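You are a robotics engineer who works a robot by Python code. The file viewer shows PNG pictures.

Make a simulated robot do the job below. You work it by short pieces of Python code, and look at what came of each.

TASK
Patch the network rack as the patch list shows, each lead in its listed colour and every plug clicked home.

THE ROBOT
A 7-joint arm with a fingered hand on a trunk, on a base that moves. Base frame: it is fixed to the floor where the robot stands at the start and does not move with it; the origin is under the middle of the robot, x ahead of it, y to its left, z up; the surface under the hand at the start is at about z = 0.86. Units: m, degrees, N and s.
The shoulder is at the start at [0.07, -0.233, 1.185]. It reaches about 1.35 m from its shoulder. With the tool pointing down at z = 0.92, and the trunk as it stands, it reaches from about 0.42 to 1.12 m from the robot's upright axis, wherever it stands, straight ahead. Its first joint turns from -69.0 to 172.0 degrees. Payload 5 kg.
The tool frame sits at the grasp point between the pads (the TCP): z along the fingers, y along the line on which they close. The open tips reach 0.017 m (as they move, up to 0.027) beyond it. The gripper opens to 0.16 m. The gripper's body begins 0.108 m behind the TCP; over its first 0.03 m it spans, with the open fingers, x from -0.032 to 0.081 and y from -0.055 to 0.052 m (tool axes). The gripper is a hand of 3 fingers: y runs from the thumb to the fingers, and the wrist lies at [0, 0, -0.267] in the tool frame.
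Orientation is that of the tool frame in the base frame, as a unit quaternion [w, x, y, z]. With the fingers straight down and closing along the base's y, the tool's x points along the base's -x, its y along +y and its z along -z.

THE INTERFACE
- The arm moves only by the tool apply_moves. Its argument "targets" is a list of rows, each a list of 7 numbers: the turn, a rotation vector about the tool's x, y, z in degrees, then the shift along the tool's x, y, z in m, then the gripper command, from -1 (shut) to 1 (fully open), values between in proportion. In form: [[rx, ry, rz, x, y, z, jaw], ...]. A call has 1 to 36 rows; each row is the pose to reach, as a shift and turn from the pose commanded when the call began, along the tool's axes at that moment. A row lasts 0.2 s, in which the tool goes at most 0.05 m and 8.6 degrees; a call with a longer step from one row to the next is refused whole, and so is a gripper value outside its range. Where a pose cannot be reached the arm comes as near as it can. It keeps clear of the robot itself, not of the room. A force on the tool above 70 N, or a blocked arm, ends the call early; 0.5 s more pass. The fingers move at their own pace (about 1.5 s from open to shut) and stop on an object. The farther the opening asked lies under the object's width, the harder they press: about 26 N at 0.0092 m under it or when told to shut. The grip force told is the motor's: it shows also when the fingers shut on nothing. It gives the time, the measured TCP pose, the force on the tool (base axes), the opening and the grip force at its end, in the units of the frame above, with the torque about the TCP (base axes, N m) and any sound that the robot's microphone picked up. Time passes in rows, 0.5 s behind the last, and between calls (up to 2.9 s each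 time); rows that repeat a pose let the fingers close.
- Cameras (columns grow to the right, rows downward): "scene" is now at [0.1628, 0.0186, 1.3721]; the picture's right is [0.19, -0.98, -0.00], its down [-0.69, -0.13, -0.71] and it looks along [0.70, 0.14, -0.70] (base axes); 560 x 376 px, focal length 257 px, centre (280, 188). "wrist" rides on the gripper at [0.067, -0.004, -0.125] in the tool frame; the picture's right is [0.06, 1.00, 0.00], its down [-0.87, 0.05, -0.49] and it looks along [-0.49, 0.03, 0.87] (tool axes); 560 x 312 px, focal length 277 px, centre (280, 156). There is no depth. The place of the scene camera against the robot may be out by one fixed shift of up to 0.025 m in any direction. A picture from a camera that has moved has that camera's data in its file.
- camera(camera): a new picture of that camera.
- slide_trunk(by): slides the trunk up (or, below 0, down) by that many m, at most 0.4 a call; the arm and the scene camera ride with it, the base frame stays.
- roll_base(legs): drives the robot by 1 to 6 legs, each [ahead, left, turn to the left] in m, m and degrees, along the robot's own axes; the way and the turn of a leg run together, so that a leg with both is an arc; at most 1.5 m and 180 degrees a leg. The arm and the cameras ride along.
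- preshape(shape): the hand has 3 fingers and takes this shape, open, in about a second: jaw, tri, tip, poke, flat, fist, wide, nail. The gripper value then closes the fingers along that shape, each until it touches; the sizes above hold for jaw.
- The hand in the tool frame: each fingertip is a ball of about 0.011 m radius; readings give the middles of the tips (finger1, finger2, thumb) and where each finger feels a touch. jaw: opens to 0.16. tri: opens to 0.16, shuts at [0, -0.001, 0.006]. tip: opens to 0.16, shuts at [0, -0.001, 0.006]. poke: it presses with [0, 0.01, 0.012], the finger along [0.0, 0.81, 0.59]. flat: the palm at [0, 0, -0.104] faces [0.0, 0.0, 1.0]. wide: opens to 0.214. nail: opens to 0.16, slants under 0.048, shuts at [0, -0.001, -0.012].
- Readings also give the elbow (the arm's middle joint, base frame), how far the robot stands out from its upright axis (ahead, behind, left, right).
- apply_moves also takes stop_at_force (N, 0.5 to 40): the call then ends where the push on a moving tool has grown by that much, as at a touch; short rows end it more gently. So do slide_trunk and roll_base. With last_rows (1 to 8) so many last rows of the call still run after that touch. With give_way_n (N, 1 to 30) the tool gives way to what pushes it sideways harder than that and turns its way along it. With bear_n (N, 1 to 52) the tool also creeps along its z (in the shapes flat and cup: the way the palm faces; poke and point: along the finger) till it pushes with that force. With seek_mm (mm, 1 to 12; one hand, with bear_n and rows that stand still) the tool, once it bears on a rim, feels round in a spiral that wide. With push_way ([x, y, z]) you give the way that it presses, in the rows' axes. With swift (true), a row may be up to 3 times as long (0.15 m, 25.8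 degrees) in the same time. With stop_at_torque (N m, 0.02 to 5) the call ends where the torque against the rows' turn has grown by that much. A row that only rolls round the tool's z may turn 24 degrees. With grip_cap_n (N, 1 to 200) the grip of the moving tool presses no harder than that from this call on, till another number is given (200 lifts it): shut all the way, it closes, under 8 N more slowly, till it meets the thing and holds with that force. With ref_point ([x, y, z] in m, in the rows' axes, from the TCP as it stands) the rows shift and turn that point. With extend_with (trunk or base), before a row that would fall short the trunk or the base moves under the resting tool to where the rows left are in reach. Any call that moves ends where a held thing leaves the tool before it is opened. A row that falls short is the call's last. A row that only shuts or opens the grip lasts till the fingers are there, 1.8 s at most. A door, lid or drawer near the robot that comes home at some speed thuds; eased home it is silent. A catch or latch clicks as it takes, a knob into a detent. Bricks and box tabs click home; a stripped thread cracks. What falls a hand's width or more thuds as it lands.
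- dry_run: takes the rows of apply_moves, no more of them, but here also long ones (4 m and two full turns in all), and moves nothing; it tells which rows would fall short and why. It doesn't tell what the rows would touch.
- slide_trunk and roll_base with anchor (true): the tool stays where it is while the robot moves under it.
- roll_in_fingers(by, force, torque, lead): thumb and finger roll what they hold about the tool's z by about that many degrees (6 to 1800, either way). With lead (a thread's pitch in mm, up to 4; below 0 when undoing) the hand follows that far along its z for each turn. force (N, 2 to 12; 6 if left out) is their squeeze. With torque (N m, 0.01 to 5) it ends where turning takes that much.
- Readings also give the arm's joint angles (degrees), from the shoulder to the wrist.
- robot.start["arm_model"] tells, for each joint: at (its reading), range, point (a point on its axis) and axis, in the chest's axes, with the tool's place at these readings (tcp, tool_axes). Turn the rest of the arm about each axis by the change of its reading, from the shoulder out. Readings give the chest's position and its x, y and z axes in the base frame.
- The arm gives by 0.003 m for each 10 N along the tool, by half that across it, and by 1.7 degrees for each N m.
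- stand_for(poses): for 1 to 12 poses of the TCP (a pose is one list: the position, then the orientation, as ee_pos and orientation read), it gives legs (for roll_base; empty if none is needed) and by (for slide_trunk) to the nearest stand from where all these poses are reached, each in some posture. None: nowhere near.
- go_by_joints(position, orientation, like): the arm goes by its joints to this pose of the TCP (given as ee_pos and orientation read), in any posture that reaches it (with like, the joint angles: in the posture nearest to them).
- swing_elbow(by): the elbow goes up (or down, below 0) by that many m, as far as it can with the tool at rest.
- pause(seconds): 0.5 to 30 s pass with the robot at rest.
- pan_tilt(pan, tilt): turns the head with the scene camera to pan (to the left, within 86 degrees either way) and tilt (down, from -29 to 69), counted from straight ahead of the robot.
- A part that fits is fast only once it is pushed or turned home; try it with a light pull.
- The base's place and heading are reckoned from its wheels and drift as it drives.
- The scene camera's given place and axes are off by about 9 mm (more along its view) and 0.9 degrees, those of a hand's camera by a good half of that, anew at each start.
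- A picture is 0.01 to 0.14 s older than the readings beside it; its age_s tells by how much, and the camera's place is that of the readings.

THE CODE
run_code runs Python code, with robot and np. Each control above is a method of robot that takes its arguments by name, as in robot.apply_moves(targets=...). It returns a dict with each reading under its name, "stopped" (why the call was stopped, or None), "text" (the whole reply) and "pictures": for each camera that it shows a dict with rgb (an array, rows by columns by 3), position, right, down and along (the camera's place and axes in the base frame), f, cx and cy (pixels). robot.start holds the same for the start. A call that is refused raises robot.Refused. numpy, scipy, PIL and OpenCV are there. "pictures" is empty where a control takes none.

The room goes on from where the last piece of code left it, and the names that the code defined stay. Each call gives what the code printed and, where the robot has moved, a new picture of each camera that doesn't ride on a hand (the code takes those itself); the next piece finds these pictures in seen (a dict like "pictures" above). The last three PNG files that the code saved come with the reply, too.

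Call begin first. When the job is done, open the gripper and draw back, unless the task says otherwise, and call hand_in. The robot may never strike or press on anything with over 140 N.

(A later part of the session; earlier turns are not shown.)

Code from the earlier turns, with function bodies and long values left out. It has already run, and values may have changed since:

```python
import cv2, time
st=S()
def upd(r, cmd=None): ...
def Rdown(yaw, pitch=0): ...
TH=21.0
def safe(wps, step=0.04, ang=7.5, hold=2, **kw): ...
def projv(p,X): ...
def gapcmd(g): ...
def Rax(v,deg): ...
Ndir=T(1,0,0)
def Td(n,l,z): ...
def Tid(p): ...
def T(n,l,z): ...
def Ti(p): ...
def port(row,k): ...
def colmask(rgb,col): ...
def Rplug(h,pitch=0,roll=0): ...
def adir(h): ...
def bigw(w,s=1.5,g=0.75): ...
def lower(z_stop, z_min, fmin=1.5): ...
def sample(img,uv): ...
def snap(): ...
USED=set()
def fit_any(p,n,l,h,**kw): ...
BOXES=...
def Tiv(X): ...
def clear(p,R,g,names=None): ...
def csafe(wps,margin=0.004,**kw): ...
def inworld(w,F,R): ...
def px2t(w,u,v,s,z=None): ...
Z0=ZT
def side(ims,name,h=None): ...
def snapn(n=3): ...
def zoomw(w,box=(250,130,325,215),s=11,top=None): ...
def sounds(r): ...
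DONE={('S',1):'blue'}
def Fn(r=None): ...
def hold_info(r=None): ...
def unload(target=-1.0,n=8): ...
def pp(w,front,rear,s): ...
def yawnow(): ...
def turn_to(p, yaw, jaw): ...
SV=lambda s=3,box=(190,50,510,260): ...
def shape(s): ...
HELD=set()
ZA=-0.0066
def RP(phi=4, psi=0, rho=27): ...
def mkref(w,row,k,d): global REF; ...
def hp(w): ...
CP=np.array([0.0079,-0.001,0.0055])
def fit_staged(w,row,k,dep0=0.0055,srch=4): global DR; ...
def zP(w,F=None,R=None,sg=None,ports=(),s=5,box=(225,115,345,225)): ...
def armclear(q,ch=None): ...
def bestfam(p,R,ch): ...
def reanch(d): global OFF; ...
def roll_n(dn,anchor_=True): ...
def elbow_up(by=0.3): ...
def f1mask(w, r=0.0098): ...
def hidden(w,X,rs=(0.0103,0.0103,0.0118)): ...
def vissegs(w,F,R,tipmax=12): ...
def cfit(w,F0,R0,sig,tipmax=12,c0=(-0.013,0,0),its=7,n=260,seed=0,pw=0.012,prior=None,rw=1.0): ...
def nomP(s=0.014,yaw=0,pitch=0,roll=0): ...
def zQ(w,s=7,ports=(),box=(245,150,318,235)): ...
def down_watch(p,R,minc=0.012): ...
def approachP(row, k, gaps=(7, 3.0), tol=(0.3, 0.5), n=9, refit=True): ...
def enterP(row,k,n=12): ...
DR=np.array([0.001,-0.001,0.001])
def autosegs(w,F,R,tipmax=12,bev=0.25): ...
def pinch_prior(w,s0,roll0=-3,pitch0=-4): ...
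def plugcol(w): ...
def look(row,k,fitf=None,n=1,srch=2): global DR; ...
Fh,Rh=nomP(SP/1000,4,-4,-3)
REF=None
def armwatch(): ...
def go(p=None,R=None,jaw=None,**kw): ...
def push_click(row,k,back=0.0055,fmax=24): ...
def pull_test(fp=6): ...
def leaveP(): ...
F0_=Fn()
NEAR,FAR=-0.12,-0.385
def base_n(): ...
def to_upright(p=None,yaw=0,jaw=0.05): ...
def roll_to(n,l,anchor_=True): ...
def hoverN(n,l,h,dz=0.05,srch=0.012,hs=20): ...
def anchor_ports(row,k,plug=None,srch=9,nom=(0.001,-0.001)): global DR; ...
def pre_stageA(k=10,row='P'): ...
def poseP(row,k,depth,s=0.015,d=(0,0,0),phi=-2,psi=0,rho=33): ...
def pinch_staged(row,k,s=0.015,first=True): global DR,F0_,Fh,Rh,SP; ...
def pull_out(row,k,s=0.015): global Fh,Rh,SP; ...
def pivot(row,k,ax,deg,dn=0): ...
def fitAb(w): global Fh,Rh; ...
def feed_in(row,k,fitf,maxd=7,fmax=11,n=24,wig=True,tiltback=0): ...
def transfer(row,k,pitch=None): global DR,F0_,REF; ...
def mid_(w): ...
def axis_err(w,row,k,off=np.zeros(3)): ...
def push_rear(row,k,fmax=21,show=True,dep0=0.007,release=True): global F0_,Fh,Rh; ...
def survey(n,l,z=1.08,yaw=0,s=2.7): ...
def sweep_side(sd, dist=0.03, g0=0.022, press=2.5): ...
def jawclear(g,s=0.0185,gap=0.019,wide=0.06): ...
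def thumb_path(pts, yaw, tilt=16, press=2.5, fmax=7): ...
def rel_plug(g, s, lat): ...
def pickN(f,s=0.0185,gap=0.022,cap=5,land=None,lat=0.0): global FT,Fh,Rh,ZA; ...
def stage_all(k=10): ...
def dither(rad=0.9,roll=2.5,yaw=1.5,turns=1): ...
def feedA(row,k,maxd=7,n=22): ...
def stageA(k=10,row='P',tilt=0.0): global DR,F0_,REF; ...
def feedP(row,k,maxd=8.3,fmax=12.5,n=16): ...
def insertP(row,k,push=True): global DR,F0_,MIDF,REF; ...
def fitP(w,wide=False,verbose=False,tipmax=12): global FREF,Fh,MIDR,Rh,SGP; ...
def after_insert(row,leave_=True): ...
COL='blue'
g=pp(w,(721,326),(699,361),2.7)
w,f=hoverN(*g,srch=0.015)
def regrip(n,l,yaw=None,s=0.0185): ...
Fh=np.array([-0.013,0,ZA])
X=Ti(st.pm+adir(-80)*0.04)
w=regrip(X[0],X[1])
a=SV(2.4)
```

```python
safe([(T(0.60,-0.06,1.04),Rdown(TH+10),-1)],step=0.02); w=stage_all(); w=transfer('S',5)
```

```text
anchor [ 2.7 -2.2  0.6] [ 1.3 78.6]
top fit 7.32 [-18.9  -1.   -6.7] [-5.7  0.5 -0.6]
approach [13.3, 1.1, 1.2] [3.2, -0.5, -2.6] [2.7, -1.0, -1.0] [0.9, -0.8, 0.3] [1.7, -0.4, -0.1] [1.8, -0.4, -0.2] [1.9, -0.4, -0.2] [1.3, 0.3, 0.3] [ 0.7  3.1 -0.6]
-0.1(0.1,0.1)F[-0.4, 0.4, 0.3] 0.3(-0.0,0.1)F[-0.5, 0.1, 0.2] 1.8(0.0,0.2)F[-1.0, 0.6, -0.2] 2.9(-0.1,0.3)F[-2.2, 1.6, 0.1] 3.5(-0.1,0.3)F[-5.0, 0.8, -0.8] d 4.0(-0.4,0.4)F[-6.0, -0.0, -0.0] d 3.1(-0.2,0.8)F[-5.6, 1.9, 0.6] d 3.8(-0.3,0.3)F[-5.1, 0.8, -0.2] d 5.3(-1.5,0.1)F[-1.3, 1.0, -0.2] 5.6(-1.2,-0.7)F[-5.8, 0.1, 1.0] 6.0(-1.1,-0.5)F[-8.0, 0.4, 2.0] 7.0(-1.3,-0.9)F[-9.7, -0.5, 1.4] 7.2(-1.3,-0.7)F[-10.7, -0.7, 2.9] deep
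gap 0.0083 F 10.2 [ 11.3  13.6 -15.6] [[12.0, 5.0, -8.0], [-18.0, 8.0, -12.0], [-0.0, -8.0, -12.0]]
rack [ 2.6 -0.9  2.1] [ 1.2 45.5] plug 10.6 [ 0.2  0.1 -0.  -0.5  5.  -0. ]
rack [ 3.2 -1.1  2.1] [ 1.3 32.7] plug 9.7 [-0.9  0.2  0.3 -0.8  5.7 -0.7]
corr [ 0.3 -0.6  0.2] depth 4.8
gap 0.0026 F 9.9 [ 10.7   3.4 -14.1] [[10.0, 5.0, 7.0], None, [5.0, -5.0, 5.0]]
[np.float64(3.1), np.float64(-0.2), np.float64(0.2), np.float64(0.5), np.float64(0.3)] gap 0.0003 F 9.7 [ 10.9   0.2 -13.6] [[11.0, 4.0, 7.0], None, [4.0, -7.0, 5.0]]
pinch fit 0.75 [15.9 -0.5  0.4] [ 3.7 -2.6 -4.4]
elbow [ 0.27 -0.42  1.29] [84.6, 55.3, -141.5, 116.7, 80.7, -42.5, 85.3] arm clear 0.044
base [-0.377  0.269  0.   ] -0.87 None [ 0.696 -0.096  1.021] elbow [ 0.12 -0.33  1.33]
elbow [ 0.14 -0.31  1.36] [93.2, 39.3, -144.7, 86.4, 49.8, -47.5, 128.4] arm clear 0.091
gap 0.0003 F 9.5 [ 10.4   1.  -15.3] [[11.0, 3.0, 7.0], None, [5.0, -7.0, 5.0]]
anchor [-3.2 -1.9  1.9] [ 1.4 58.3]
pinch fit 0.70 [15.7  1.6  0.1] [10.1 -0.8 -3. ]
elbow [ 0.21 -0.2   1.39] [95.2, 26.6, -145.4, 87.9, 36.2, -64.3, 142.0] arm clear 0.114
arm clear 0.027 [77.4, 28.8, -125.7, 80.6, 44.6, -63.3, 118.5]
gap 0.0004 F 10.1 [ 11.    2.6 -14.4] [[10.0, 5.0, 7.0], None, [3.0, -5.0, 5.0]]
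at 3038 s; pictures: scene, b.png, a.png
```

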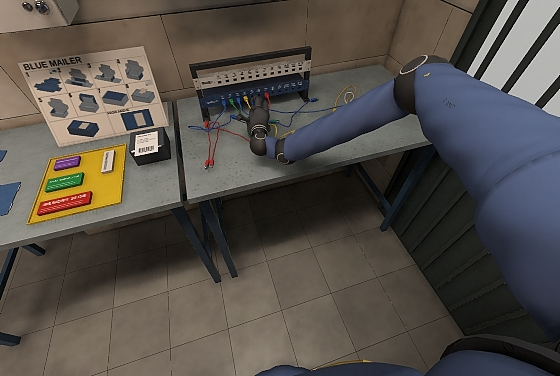

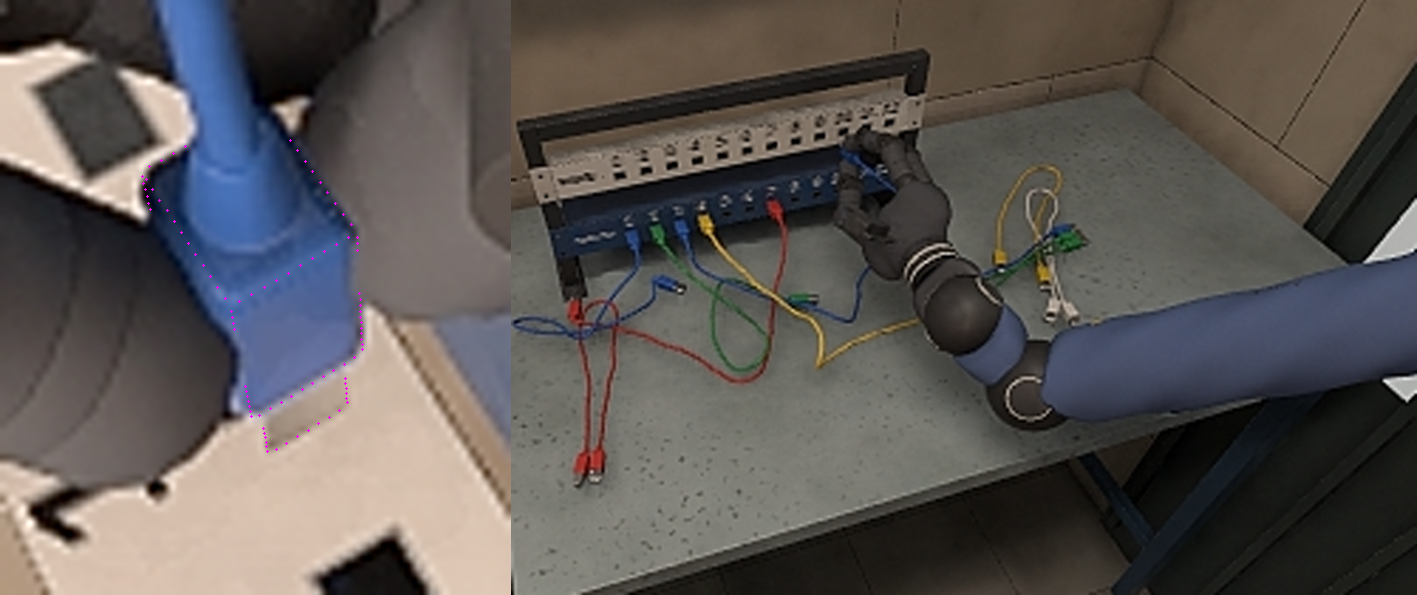

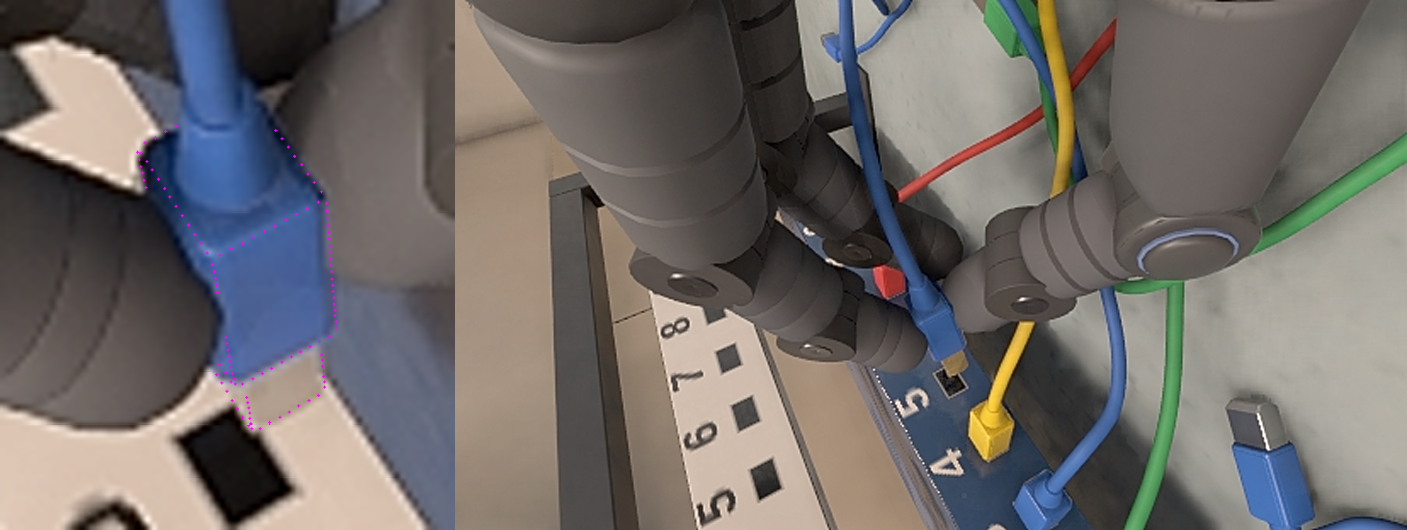

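```python
def refit(w,verbose=True):
    global FREF,MIDR
    fitP(w,False); FREF=(Fh,Rh); MIDR=mid_(w); fitP(w,False,verbose)
def square(pitch=None):
    Rw=st.Rm*Rh; y,p,r=(Rplug(0).inv()*Rw).as_euler('ZYX',degrees=True); p=-p
    Q=Rplug(0,p if pitch is None else pitch,r*0.3)*Rw.inv()
    if np.degrees(Q.magnitude())>1.5: X=st.p+st.R.apply(Fh+Rh.apply([0.012,0,0])); go(X+Q.apply(st.p-X),Q*st.R,ang=3,hold=3,stop_at_force=4); print('squared from',np.round([y,p,r],1))
def insertP(row,k,push=True):
    global DR,REF,F0_,MIDF
    REF=None; F0_=Fn(); ims=[]; w=snapn(2); refit(w); square(None if row=='S' else -1); look(row,k,None,srch=4)
    for t in range(2):
        approachP(row,k,gaps=(9,),tol=(1,1),n=3,refit=False); w=snapn(2); fitP(w,False,True); MIDF=mid_(w)
        w,e=approachP(row,k,gaps=(3,),refit=False); F0_=Fn(); ims.append(zQ(snapn(2),5,[(row,k)])); w,e,f=enterP(row,k)
        w,dep,res=feedP(row,k); ims.append(zQ(snapn(2),5,[(row,k)]))
        if dep>5.5 or res!='rim': break
        go(st.p-Ndir*0.012,hold=3)
    hold_info(); side(ims[-4:],'a.png')
    if dep<5.5 or not push: return False
    ok,w=push_rear(row,k); side(ims[-2:]+[zoomw(w,(235,150,345,260),4,170)],'a.png'); return ok
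FREF=(Fh,Rh); MIDR=np.array([0.008,-0.0153+0.53*0.0257,0.0055]); ok=insertP('S',5)
```

```text
pinch fit 0.71 [15.2  3.4 -0.5] [19.6 -6.2 -0.8]
squared from [ 9.8 -8.9  2.7]
approach 43.3(11.9,4.2) 12.9(2.4,1.9) 9.9(0.9,1.3) [ 0.4 -8.9  0.9]
pinch fit 0.63 [14.8  3.2  0.4] [20.3 -7.4 -0.8]
approach 9.1(0.7,-0.2) touch [-1.9  0.4  0.9] [  1.1 -10.    0.9]
enter -2.0(-0.3,-0.2)F[-0.1, -0.0, -0.2] -1.0(-0.1,-0.5)F[0.1, 0.1, 0.2] -0.7(-0.1,-0.1)F[-0.7, 1.1, 1.1]
[elbow up: 0.037] 0.8(-0.2,-5.8)F[-0.3, 0.5, 0.1] 1.9(0.4,-6.0)F[-2.6, 0.8, 2.2] 1.9(0.5,-6.7)F[-3.6, 0.0, -1.7] 2.9(-0.3,-6.7)F[-7.2, -0.6, -0.7] d 4.6(0.9,-5.9)F[-7.4, -0.3, 0.4] 4.3(0.7,-5.1)F[-9.9, -0.3, 3.3] d 4.7(0.7,-3.1)F[-8.4, -0.9, 0.0] 5.5(0.5,-2.9)F[-10.1, -2.1, 1.1] 5.9(0.5,-2.5)F[-12.1, -1.0, 2.5] 6.5(1.2,-2.1)F[-13.2, -0.9, 4.5] force
gap 0.0003 F 22.0 [ 13.9  -1.5 -10.6] [[11.0, 8.0, 7.0], None, [1.0, -2.0, 3.0]]
rack [ 2.4 -1.6  1.6] [0. 0.] plug 9.5 [-2.  -0.1  0.1  5.9 -0.5 -2.2]
gap 0.0 F 4.4 [12.6  5.8 -9.3] [[13.0, 5.0, 12.0], None, [3.0, -0.0, 8.0]]
36.3(0.0,-1.6)[-1, 0, 1] 36.1(0.3,-1.5)[-6, 0, 1] 36.5(-0.4,-0.9)[-9, 0, 2] 34.9(-0.2,-0.9)[-12, 1, 2] 34.4(-0.0,-0.6)[-13, 1, 3] 34.0(-0.4,-0.8)[-16, 0, 2] 32.2(-0.9,-0.2)[-14, 1, 3] 31.9(-0.8,-0.5)[-16, 4, 2] 31.7(-0.8,-0.6)[-17, 3, 2] 31.5(-0.6,-0.3)[-19, 3, 3] 29.4(-0.6,-0.2)[-19, 2, 3]['heard: snap'] snapped True
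gap 0.0 F 18.0 [13.9  4.2 -5.8] [[12.0, 7.0, 9.0], None, [1.0, 1.0, 6.0]]
at 3089 s; pictures: scene, b.png, a.png
```

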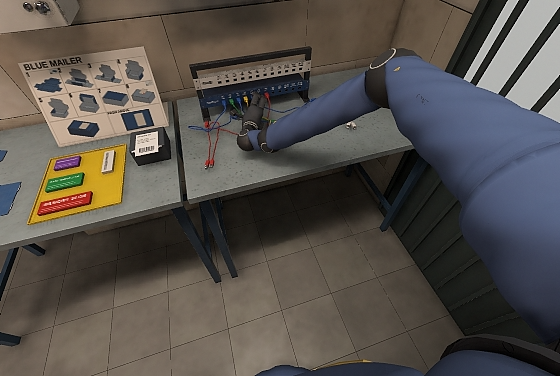

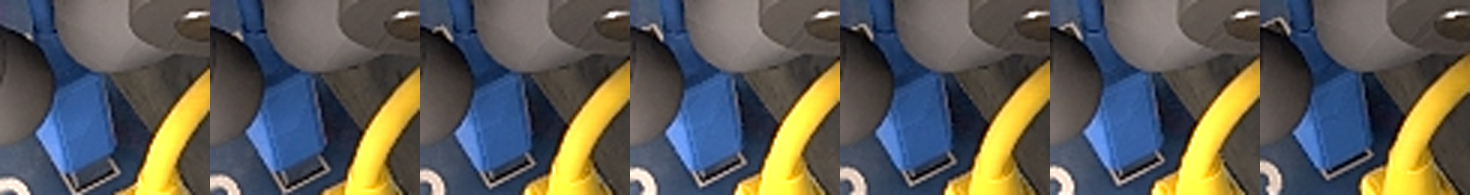

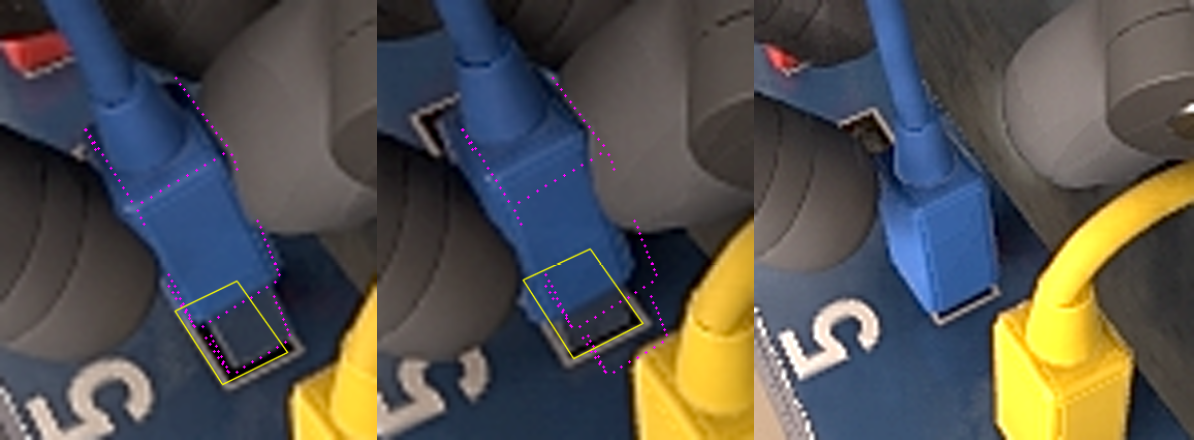

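```python
def push_rear(row,k,fmax=22,show=True,dep0=0.007,release=True,phi=None):
    global F0_,Fh,Rh,REF
    if release: unload(); go(jaw=gapcmd(0.012),hold=4); go(st.p-Ndir*0.010,step=0.008,hold=1)
    C=st.p+st.R.apply(CP); Rn=RP((3 if row=='S' else -2) if phi is None else phi,-2,33); go(C-Rn.apply(CP),Rn,ang=3,hold=3,stop_at_force=4)
    was=(row,k) in USED; HELD.add((row,k)); w=snapn(2); F1,R1,v,sg=fit_staged(w,row,k,dep0,2); dep=min(dep0+v[0]/1000,0.012); at=0.031+(0.012-dep); mkref(w,row,k,DR)
    C=w['tcp']+w['R'].apply(CP+[0,0.002,0]); e=port(row,k)+Td(*DR)-Ndir*at-C; go(st.p+e,step=0.008,hold=3); F0_=Fn(); HELD.discard((row,k))
    go(jaw=-1,hold=6,grip_cap_n=18); hold_info(); ok=was; log=[]; ims=[]; Fh,Rh=nomP(0.029,0,0,-3); f=Fn()-F0_; after=0
    for i in range(26):
        w,_,_=look(row,k); e=axis_err(w,row,k); sd=np.clip(np.where(abs(e[1:])>0.4,e[1:],0)*0.6+np.where(abs(f[1:])>2.0,f[1:],0)*0.25,-1.5,1.5)
        dn=(2 if f[0]>-9 else 1.3) if np.linalg.norm(e[1:])<1.8 else 0.3
        if i: log.append('%.1f(%.1f,%.1f)%s%s'%(*e,np.round(f).astype(int).tolist(),sounds(r) or ''))
        if f[0]<-9: ims.append(zoomw(w,(255,170,325,235),3,170))
        if (f[0]<-fmax and (after>1 or not ok)) or (after>2 and f[0]<-17): break
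        r=go(st.p+Td(dn,*sd)/1000,hold=2); f=Fn()-F0_
        if any('snap' in s_ for s_ in sounds(r)): ok=True; after=0
        after+=ok
    print(' '.join(log),'snapped',ok); hold_info(); unload(); go(jaw=gapcmd(0.014),hold=4); w=snapn(2)
    if ok: USED.add((row,k)); DONE[(row,k)]=COL
    if show: side(ims[-7:] or [zP(w)],'b.png')
    return ok,w
ok,w=push_rear('S',5,dep0=0.011,release=False); side([zoomw(w,(235,150,345,260),6,170)],'a.png')
```

```text
rack [ 2.4 -0.4  2.1] [0.3 1.3] plug 8.2 [ 1.8  0.1  0.5  1.9  0.6 -0.6]
gap 0.0 F 4.9 [ 11.3   3.8 -10.8] [[11.0, 6.0, 12.0], None, [2.0, -1.0, 7.0]]
32.0(-1.3,-0.3)[-3, 1, 0] 31.7(-0.9,-0.3)[-6, 2, 1] 30.8(-1.1,-0.1)[-10, 2, 0] 30.4(-1.0,0.1)[-12, 2, 1] 30.0(-0.4,-0.1)[-14, 4, 1] 29.9(-0.4,-0.2)[-17, 4, 1] 29.7(-1.5,-0.4)[-20, 3, 0] snapped True
gap 0.0002 F 4.9 [ 11.3   3.8 -10.1] [[12.0, 6.0, 9.0], None, [4.0, -4.0, 10.0]]
at 3103 s; pictures: scene, b.png, a.png
```

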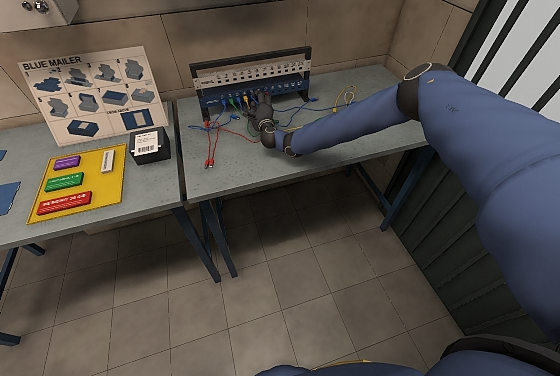

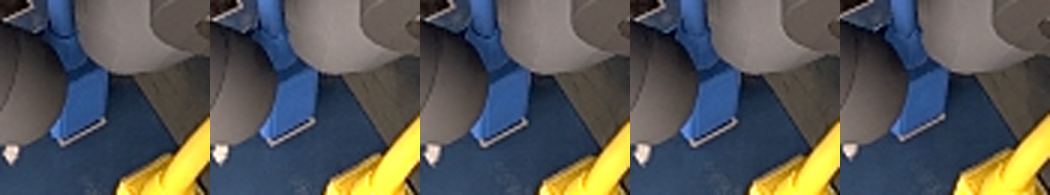

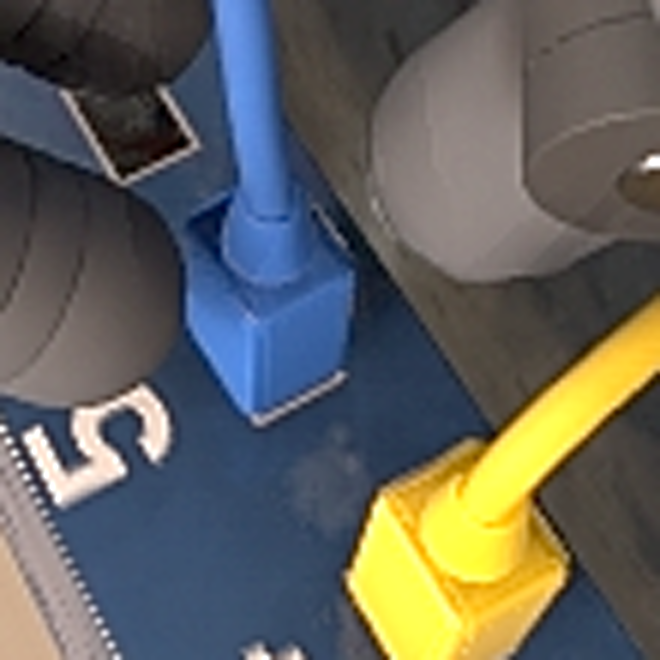

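```python
after_insert('S'); w1=survey(0.56,0.10,1.10,0); a=bigw(w1,2.7); w=survey(0.56,-0.15,1.10,0); side([a],'b.png')
```

```text
base [-0.115  0.265  0.   ] -0.27 None [0.53  0.074 1.142] elbow [ 0.34 -0.29  1.62]
elbow [ 0.38 -0.27  1.6 ]
elbow [ 0.24 -0.42  1.56]
at 3132 s; pictures: scene, a.png, b.png
```

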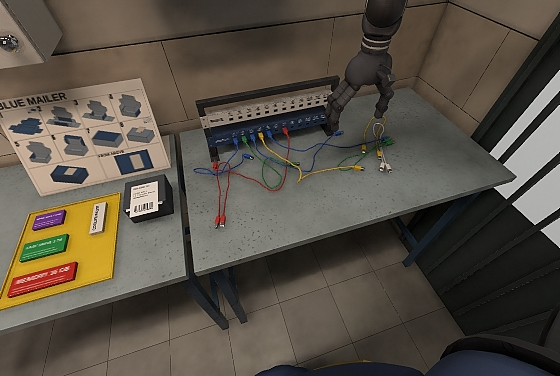

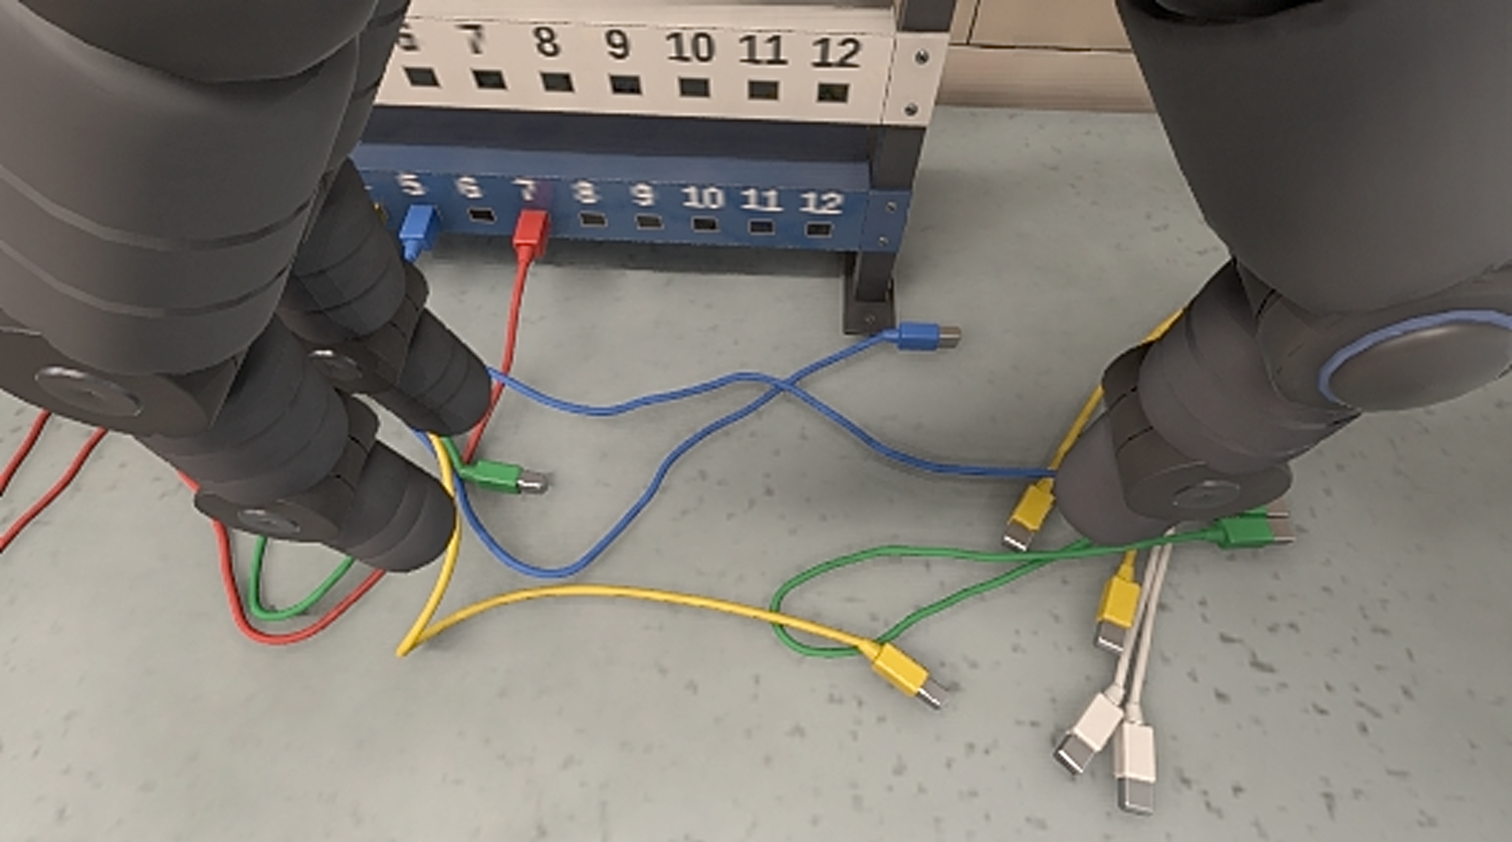

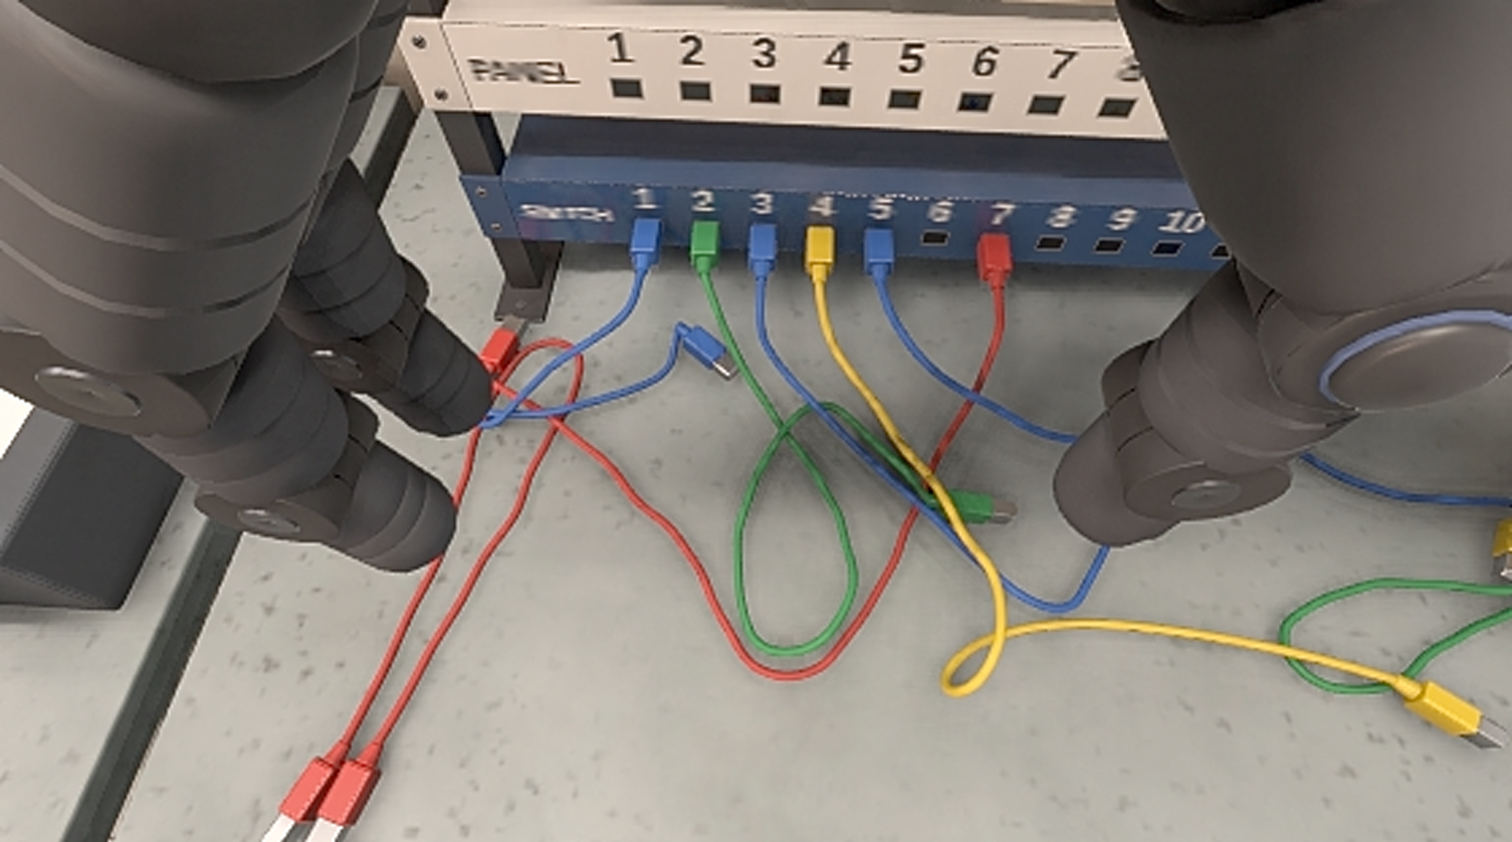

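```python
import inspect
w=survey(0.63,-0.22,1.04,0)
side([SV(2.8)],'b.png')
```

```text
elbow [ 0.26 -0.42  1.53]
at 3133 s; pictures: scene, a.png, b.png
```

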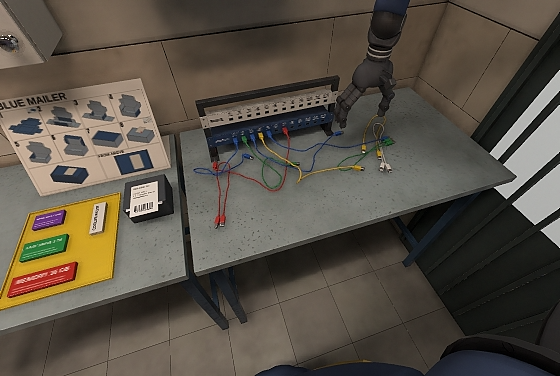

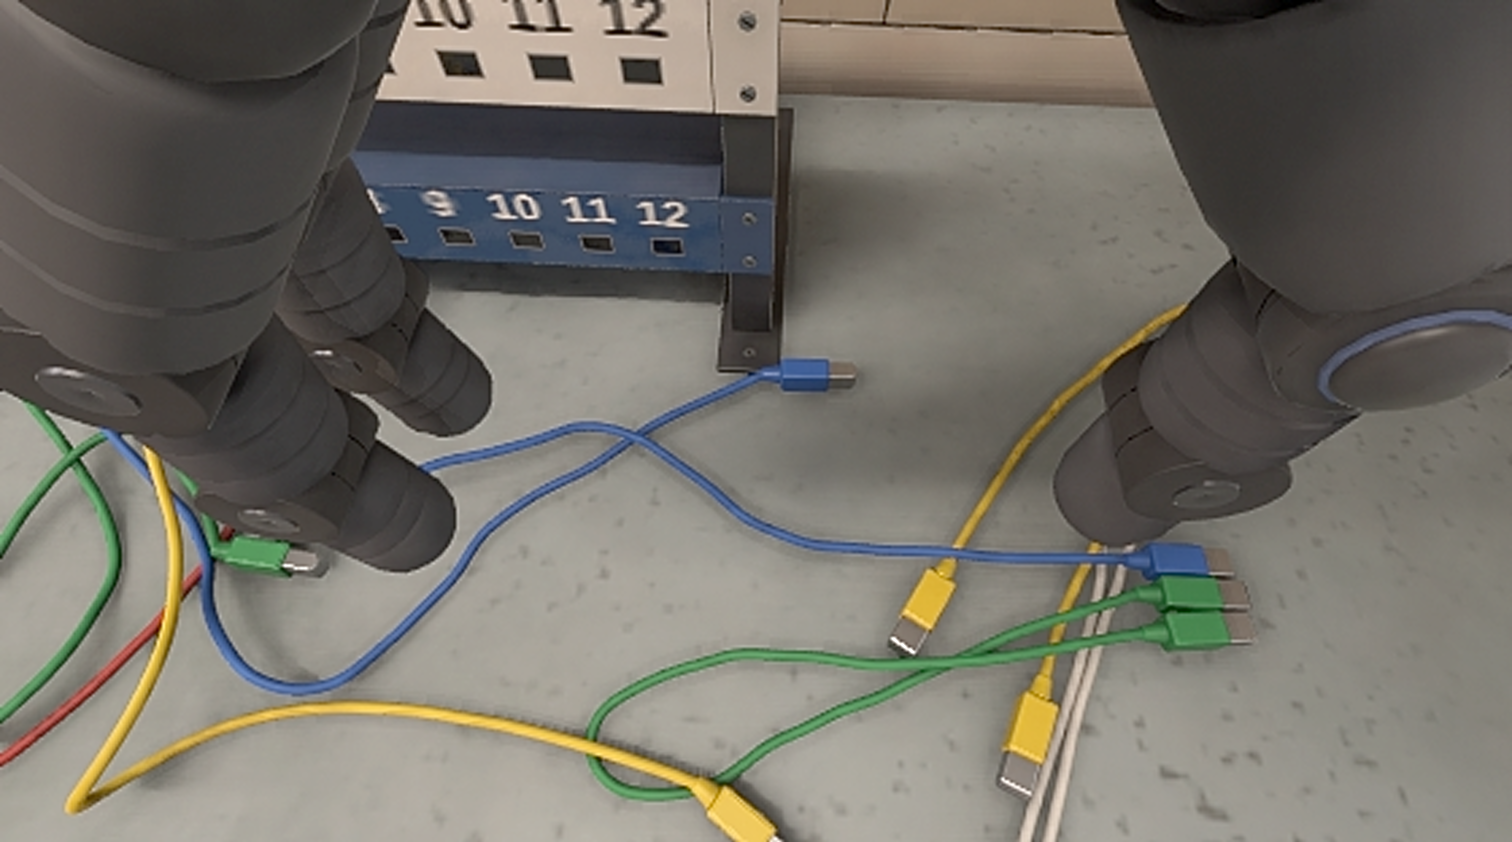

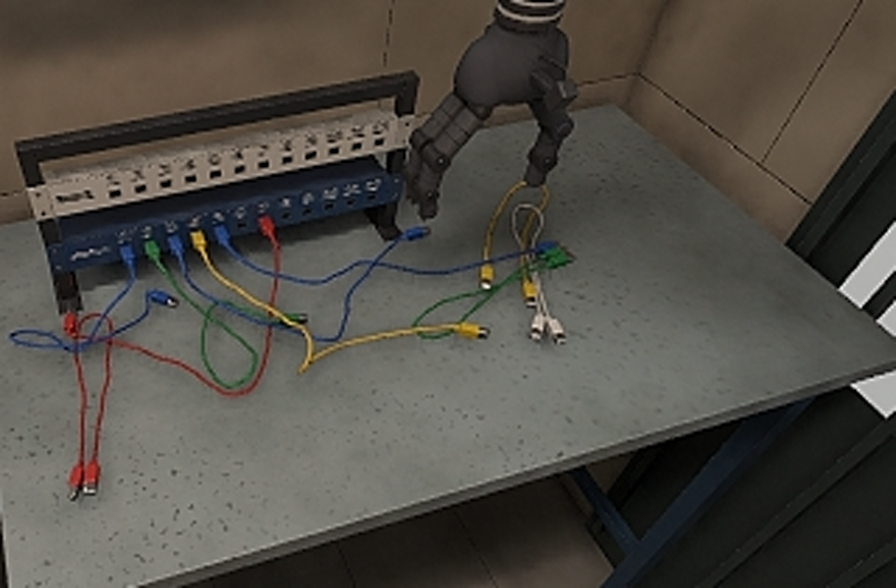

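```python
g=pp(w,(828,374),(782,374),2.7); print(g)
C=T(g[0],g[1],Z0+0.001)-adir(g[2])*0.0185
for gap in(0.034,0.022):
    print(clear(C,Rdown(TH+g[2]),gapcmd(gap)))
gC=pp(w,(1203,560),(1148,558),2.7); print(gC)
```

```text
(np.float64(0.765), np.float64(-0.2456), np.float64(-86.9))
(-0.05159639463465275, 'wall')
(-0.1264866449091187, 'wall')
(np.float64(0.6784), np.float64(-0.4066), np.float64(-89.1))
at 3133 s; pictures: none, as the robot has not moved
```

```python
print(BOXES)
Pc=px2t(w,700,405,2.7,Z0+0.003); print(Pc, px2t(w,640,437,2.7,Z0+0.005))
TH_=np.array([0,-0.047,0.005])
def thumb_pose(q,z,yaw,pitch=0,tilt=16):
    R=Rax(adir(yaw),tilt)*Rdown(TH+yaw,pitch); return T(q[0],q[1],z)-R.apply(TH_),R
for pt in(0,10,18):
    p,R=thumb_pose(Pc,Z0+0.016,0,pt); print(pt,clear(p,R,0.07,[k for k in BOXES if k!='table']),Tiv(p+R.apply([[0.015,0.046,0.006],[-0.015,0.046,0.006]])).round(3))
```

```text
{'table': ([0.3635, -0.76, 0.828], [1.0, 1.6, 0.86]), 'switch': ([0.782, -0.245, 0.909], [1.0, 0.25, 0.958]), 'panel': ([0.782, -0.245, 0.993], [0.8220000000000001, 0.25, 1.042]), 'bar': ([0.784, -0.235, 1.068], [0.812, 0.24, 1.095]), 'postR': ([0.784, -0.235, 0.86], [0.812, -0.21, 1.09]), 'postL': ([0.784, 0.215, 0.86], [0.812, 0.24, 1.09]), 'wall': ([1.0, -1, 0], [2, 1.3, 3]), 'right': ([-1, -2, 0], [2, -0.75, 3]), 'cabinet': ([0.83, -0.12, 1.34], [1.1, 0.36, 2.2]), 'printer': ([0.55, 0.42, 0.86], [0.75, 0.57, 0.96]), 'mailer': ([0.77, 0.42, 0.86], [1, 0.9, 1.16]), 'mailbox': ([0.77, 0.57, 1.24], [1.1, 1.0, 2]), 'apron': ([0.38, -0.76, 0.76], [0.45, 1.6, 0.83])}
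[ 0.7454 -0.1841  0.863 ] [ 0.7253 -0.1579  0.865 ]
0 (-0.019397903639143163, 'panel') [[ 0.73  -0.094  0.901]
 [ 0.76  -0.094  0.901]]
10 (0.0037840493370694533, 'panel') [[ 0.731 -0.094  0.898]
 [ 0.76  -0.095  0.903]]
18 (0.011856739450799047, 'switch') [[ 0.731 -0.093  0.896]
 [ 0.76  -0.096  0.905]]
at 3133 s; pictures: none, as the robot has not moved
```

```python
shape('jaw'); j=gapcmd(0.07)
Pc=px2t(w,690,410,2.7,Z0+0.003)
p,R=thumb_pose(Pc,Z0+0.035,0,18)
csafe([(p+Td(-0.04,0,0.06),R,j),(p,R,j)],step=0.02,hold=3)
w=snapn(2); im=bigw(w,2.7).copy()
thw=w['tcp']+w['R'].apply(w['tips'][2]); print(Ti(thw),w['tips'],Pc)
def mark(im,w,X,s,c=(255,0,0),r=5):
    u,v=projv(w,np.array([X]))[0]; cv2.circle(im,(int((560-u)*s),int((312-v)*s)),r,c,1)
mark(im,w,[*thw[:2],Z0+0.003],2.7); side([im],'a.png')
```

```text
[ 0.7441 -0.1785  0.8958] [[ 0.0144  0.0453  0.0071]
 [-0.015   0.0451  0.0062]
 [ 0.     -0.0472  0.0052]] [ 0.7423 -0.1796  0.863 ]
at 3139 s; pictures: scene, a.png
```

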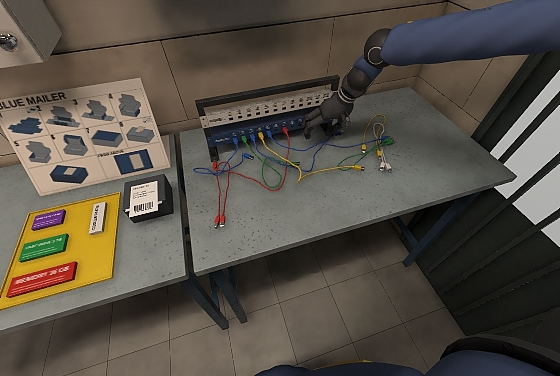

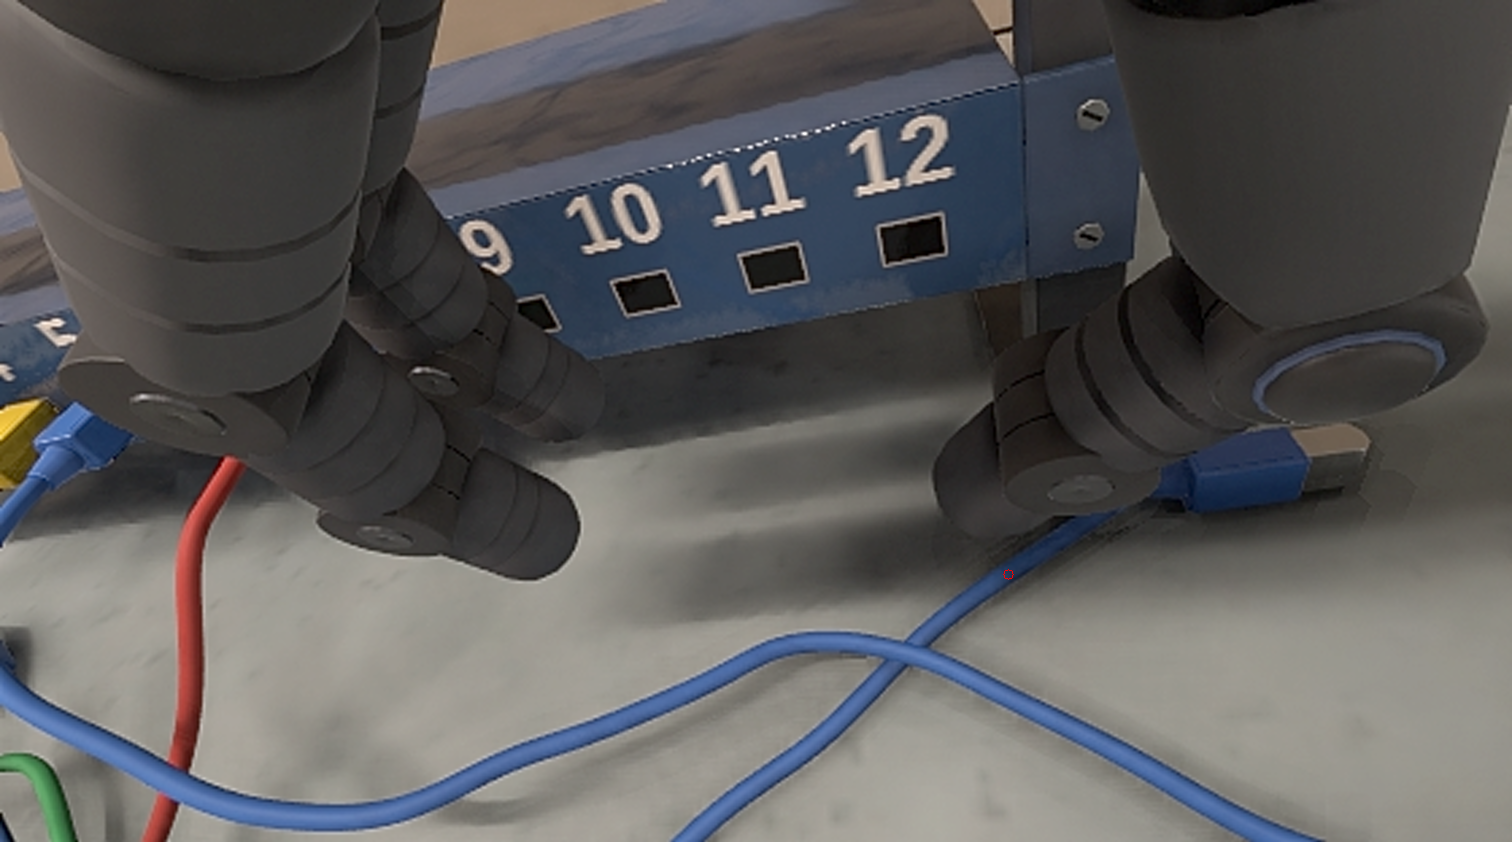

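```python
def tdrag(hd,dist,press=3.0,hd2=None):
    w=snap(); thw=w['tcp']+w['R'].apply(w['tips'][2]); dz=thw[2]-(Z0+0.016); zt=st.p[2]-dz
    lower(zt+0.005,zt-0.006,press); w=snap(); thw=w['tcp']+w['R'].apply(w['tips'][2]); print('thumb z over table %.1f'%((thw[2]-Z0)*1000),Fn().round(1))
    n=int(np.ceil(dist/0.006)); hs=np.linspace(hd,hd if hd2 is None else hd2,n); D=np.cumsum([adir(h)*dist/n for h in hs],0)
    r=upd(robot.apply_moves(targets=[[0,0,0,*map(float,st.R.inv().apply(d)),st.jaw] for d in D],bear_n=press,push_way=[float(x) for x in st.R.inv().apply([0,0,-1])])); print(r['stopped'],Fn().round(1),Ti(st.pm)); w=snap(); go(st.p+[0,0,0.05],hold=2); return w
w1=tdrag(150,0.08,3,175); w=snapn(2); side([bigw(w1,1.4),bigw(w,1.4)],'a.png')
```

```text
thumb z over table 17.4 [-1.  -0.2  4.2]
None [1.4 0.4 3.5] [ 0.6671 -0.1125  0.8952]
at 3149 s; pictures: scene, a.png
```

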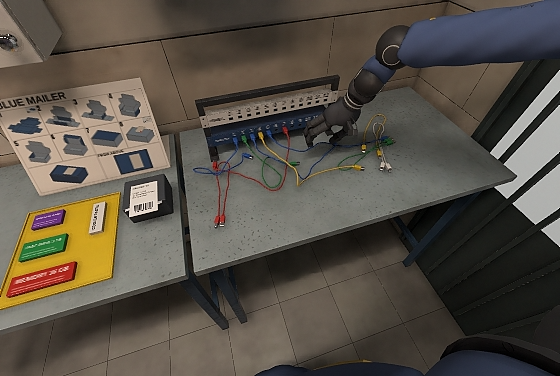

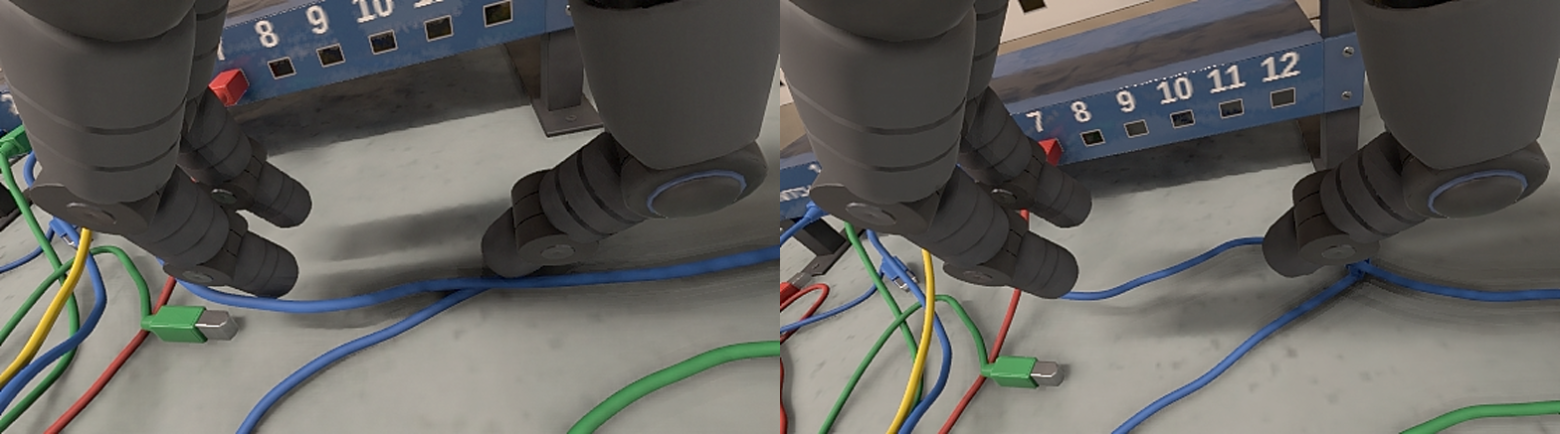

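```python
go(st.p+Td(-0.03,0,0.05),hold=0); w=survey(0.63,-0.19,1.02,0)
```

```text
elbow [ 0.28 -0.41  1.49]
at 3151 s; pictures: scene, a.png
```

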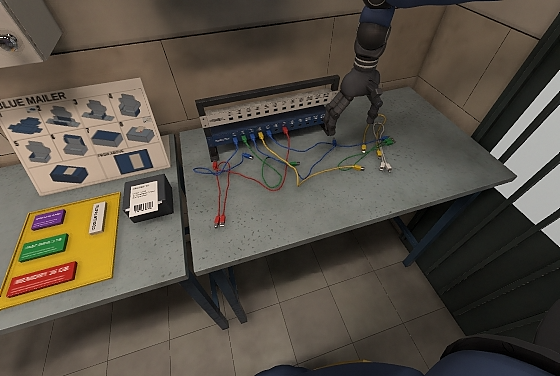

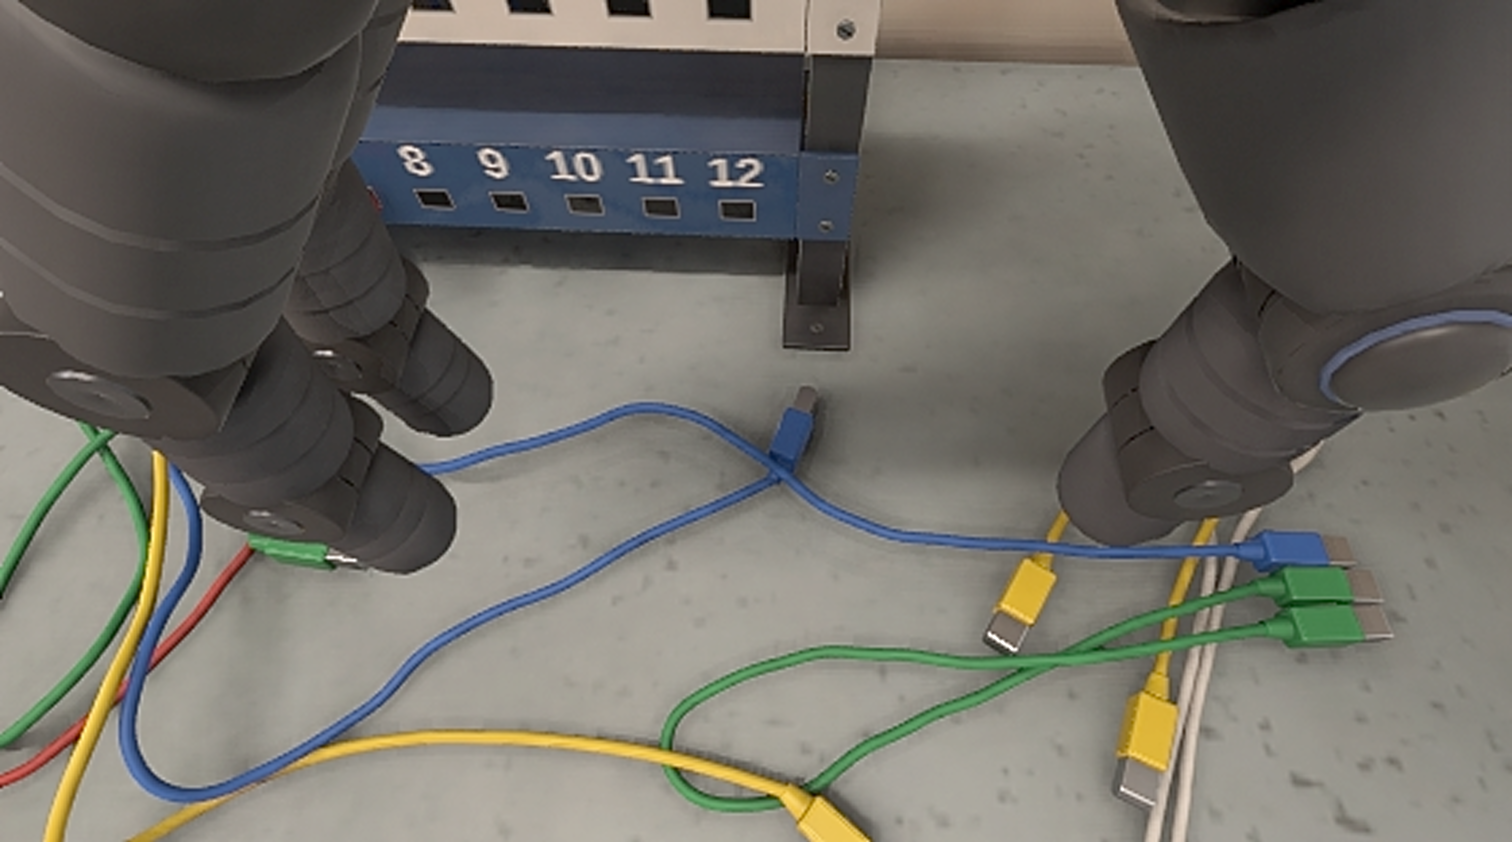

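```python
def tpin(w,u,v,s,yaw=0,pitch=10,col=None):
    Pc=px2t(w,u,v,s,Z0+0.003); shape('jaw'); j=gapcmd(0.07); p,R=thumb_pose(Pc,Z0+0.035,yaw,pitch)
    wp=turn_to(p+[0,0,0.05],yaw,j)[:-1]+[(p+[0,0,0.04],R,j),(p,R,j)]; csafe(wp,step=0.025,hold=3)
    w=snapn(2); thw=w['tcp']+w['R'].apply(w['tips'][2]); m=colmask(w['rgb'],col or COL)
    # nearest point of the cable's middle
    G=np.array([[*thw[:2],Z0+0.003]+Td(a,b,0) for a in np.arange(-8,8.1,0.5)/1000 for b in np.arange(-8,8.1,0.5)/1000]); sc=sample(cv2.GaussianBlur(m.astype('f4'),(0,0),2.0)[...,None],projv(w,G))[:,0]-np.linalg.norm(G[:,:2]-thw[:2],axis=1)*15
    d=G[sc.argmax()]-thw; d[2]=0; print('corr',(Tid(d)*1000).round(1),sc.max().round(2)); go(st.p+d,hold=2); return w
w0=tpin(w,650,540,2.7); w1=tdrag(135,0.10,3,150); go(st.p+Td(0,0,0.04),hold=0); w=survey(0.60,-0.13,1.02,0)
```

```text
corr [1.  2.5 0. ] 0.91
thumb z over table 16.9 [-1.2  0.   3.9]
None [ 0.5 -1.4  2.6] [ 0.5899 -0.0312  0.8945]
elbow [ 0.29 -0.41  1.49]
at 3167 s; pictures: scene, a.png
```

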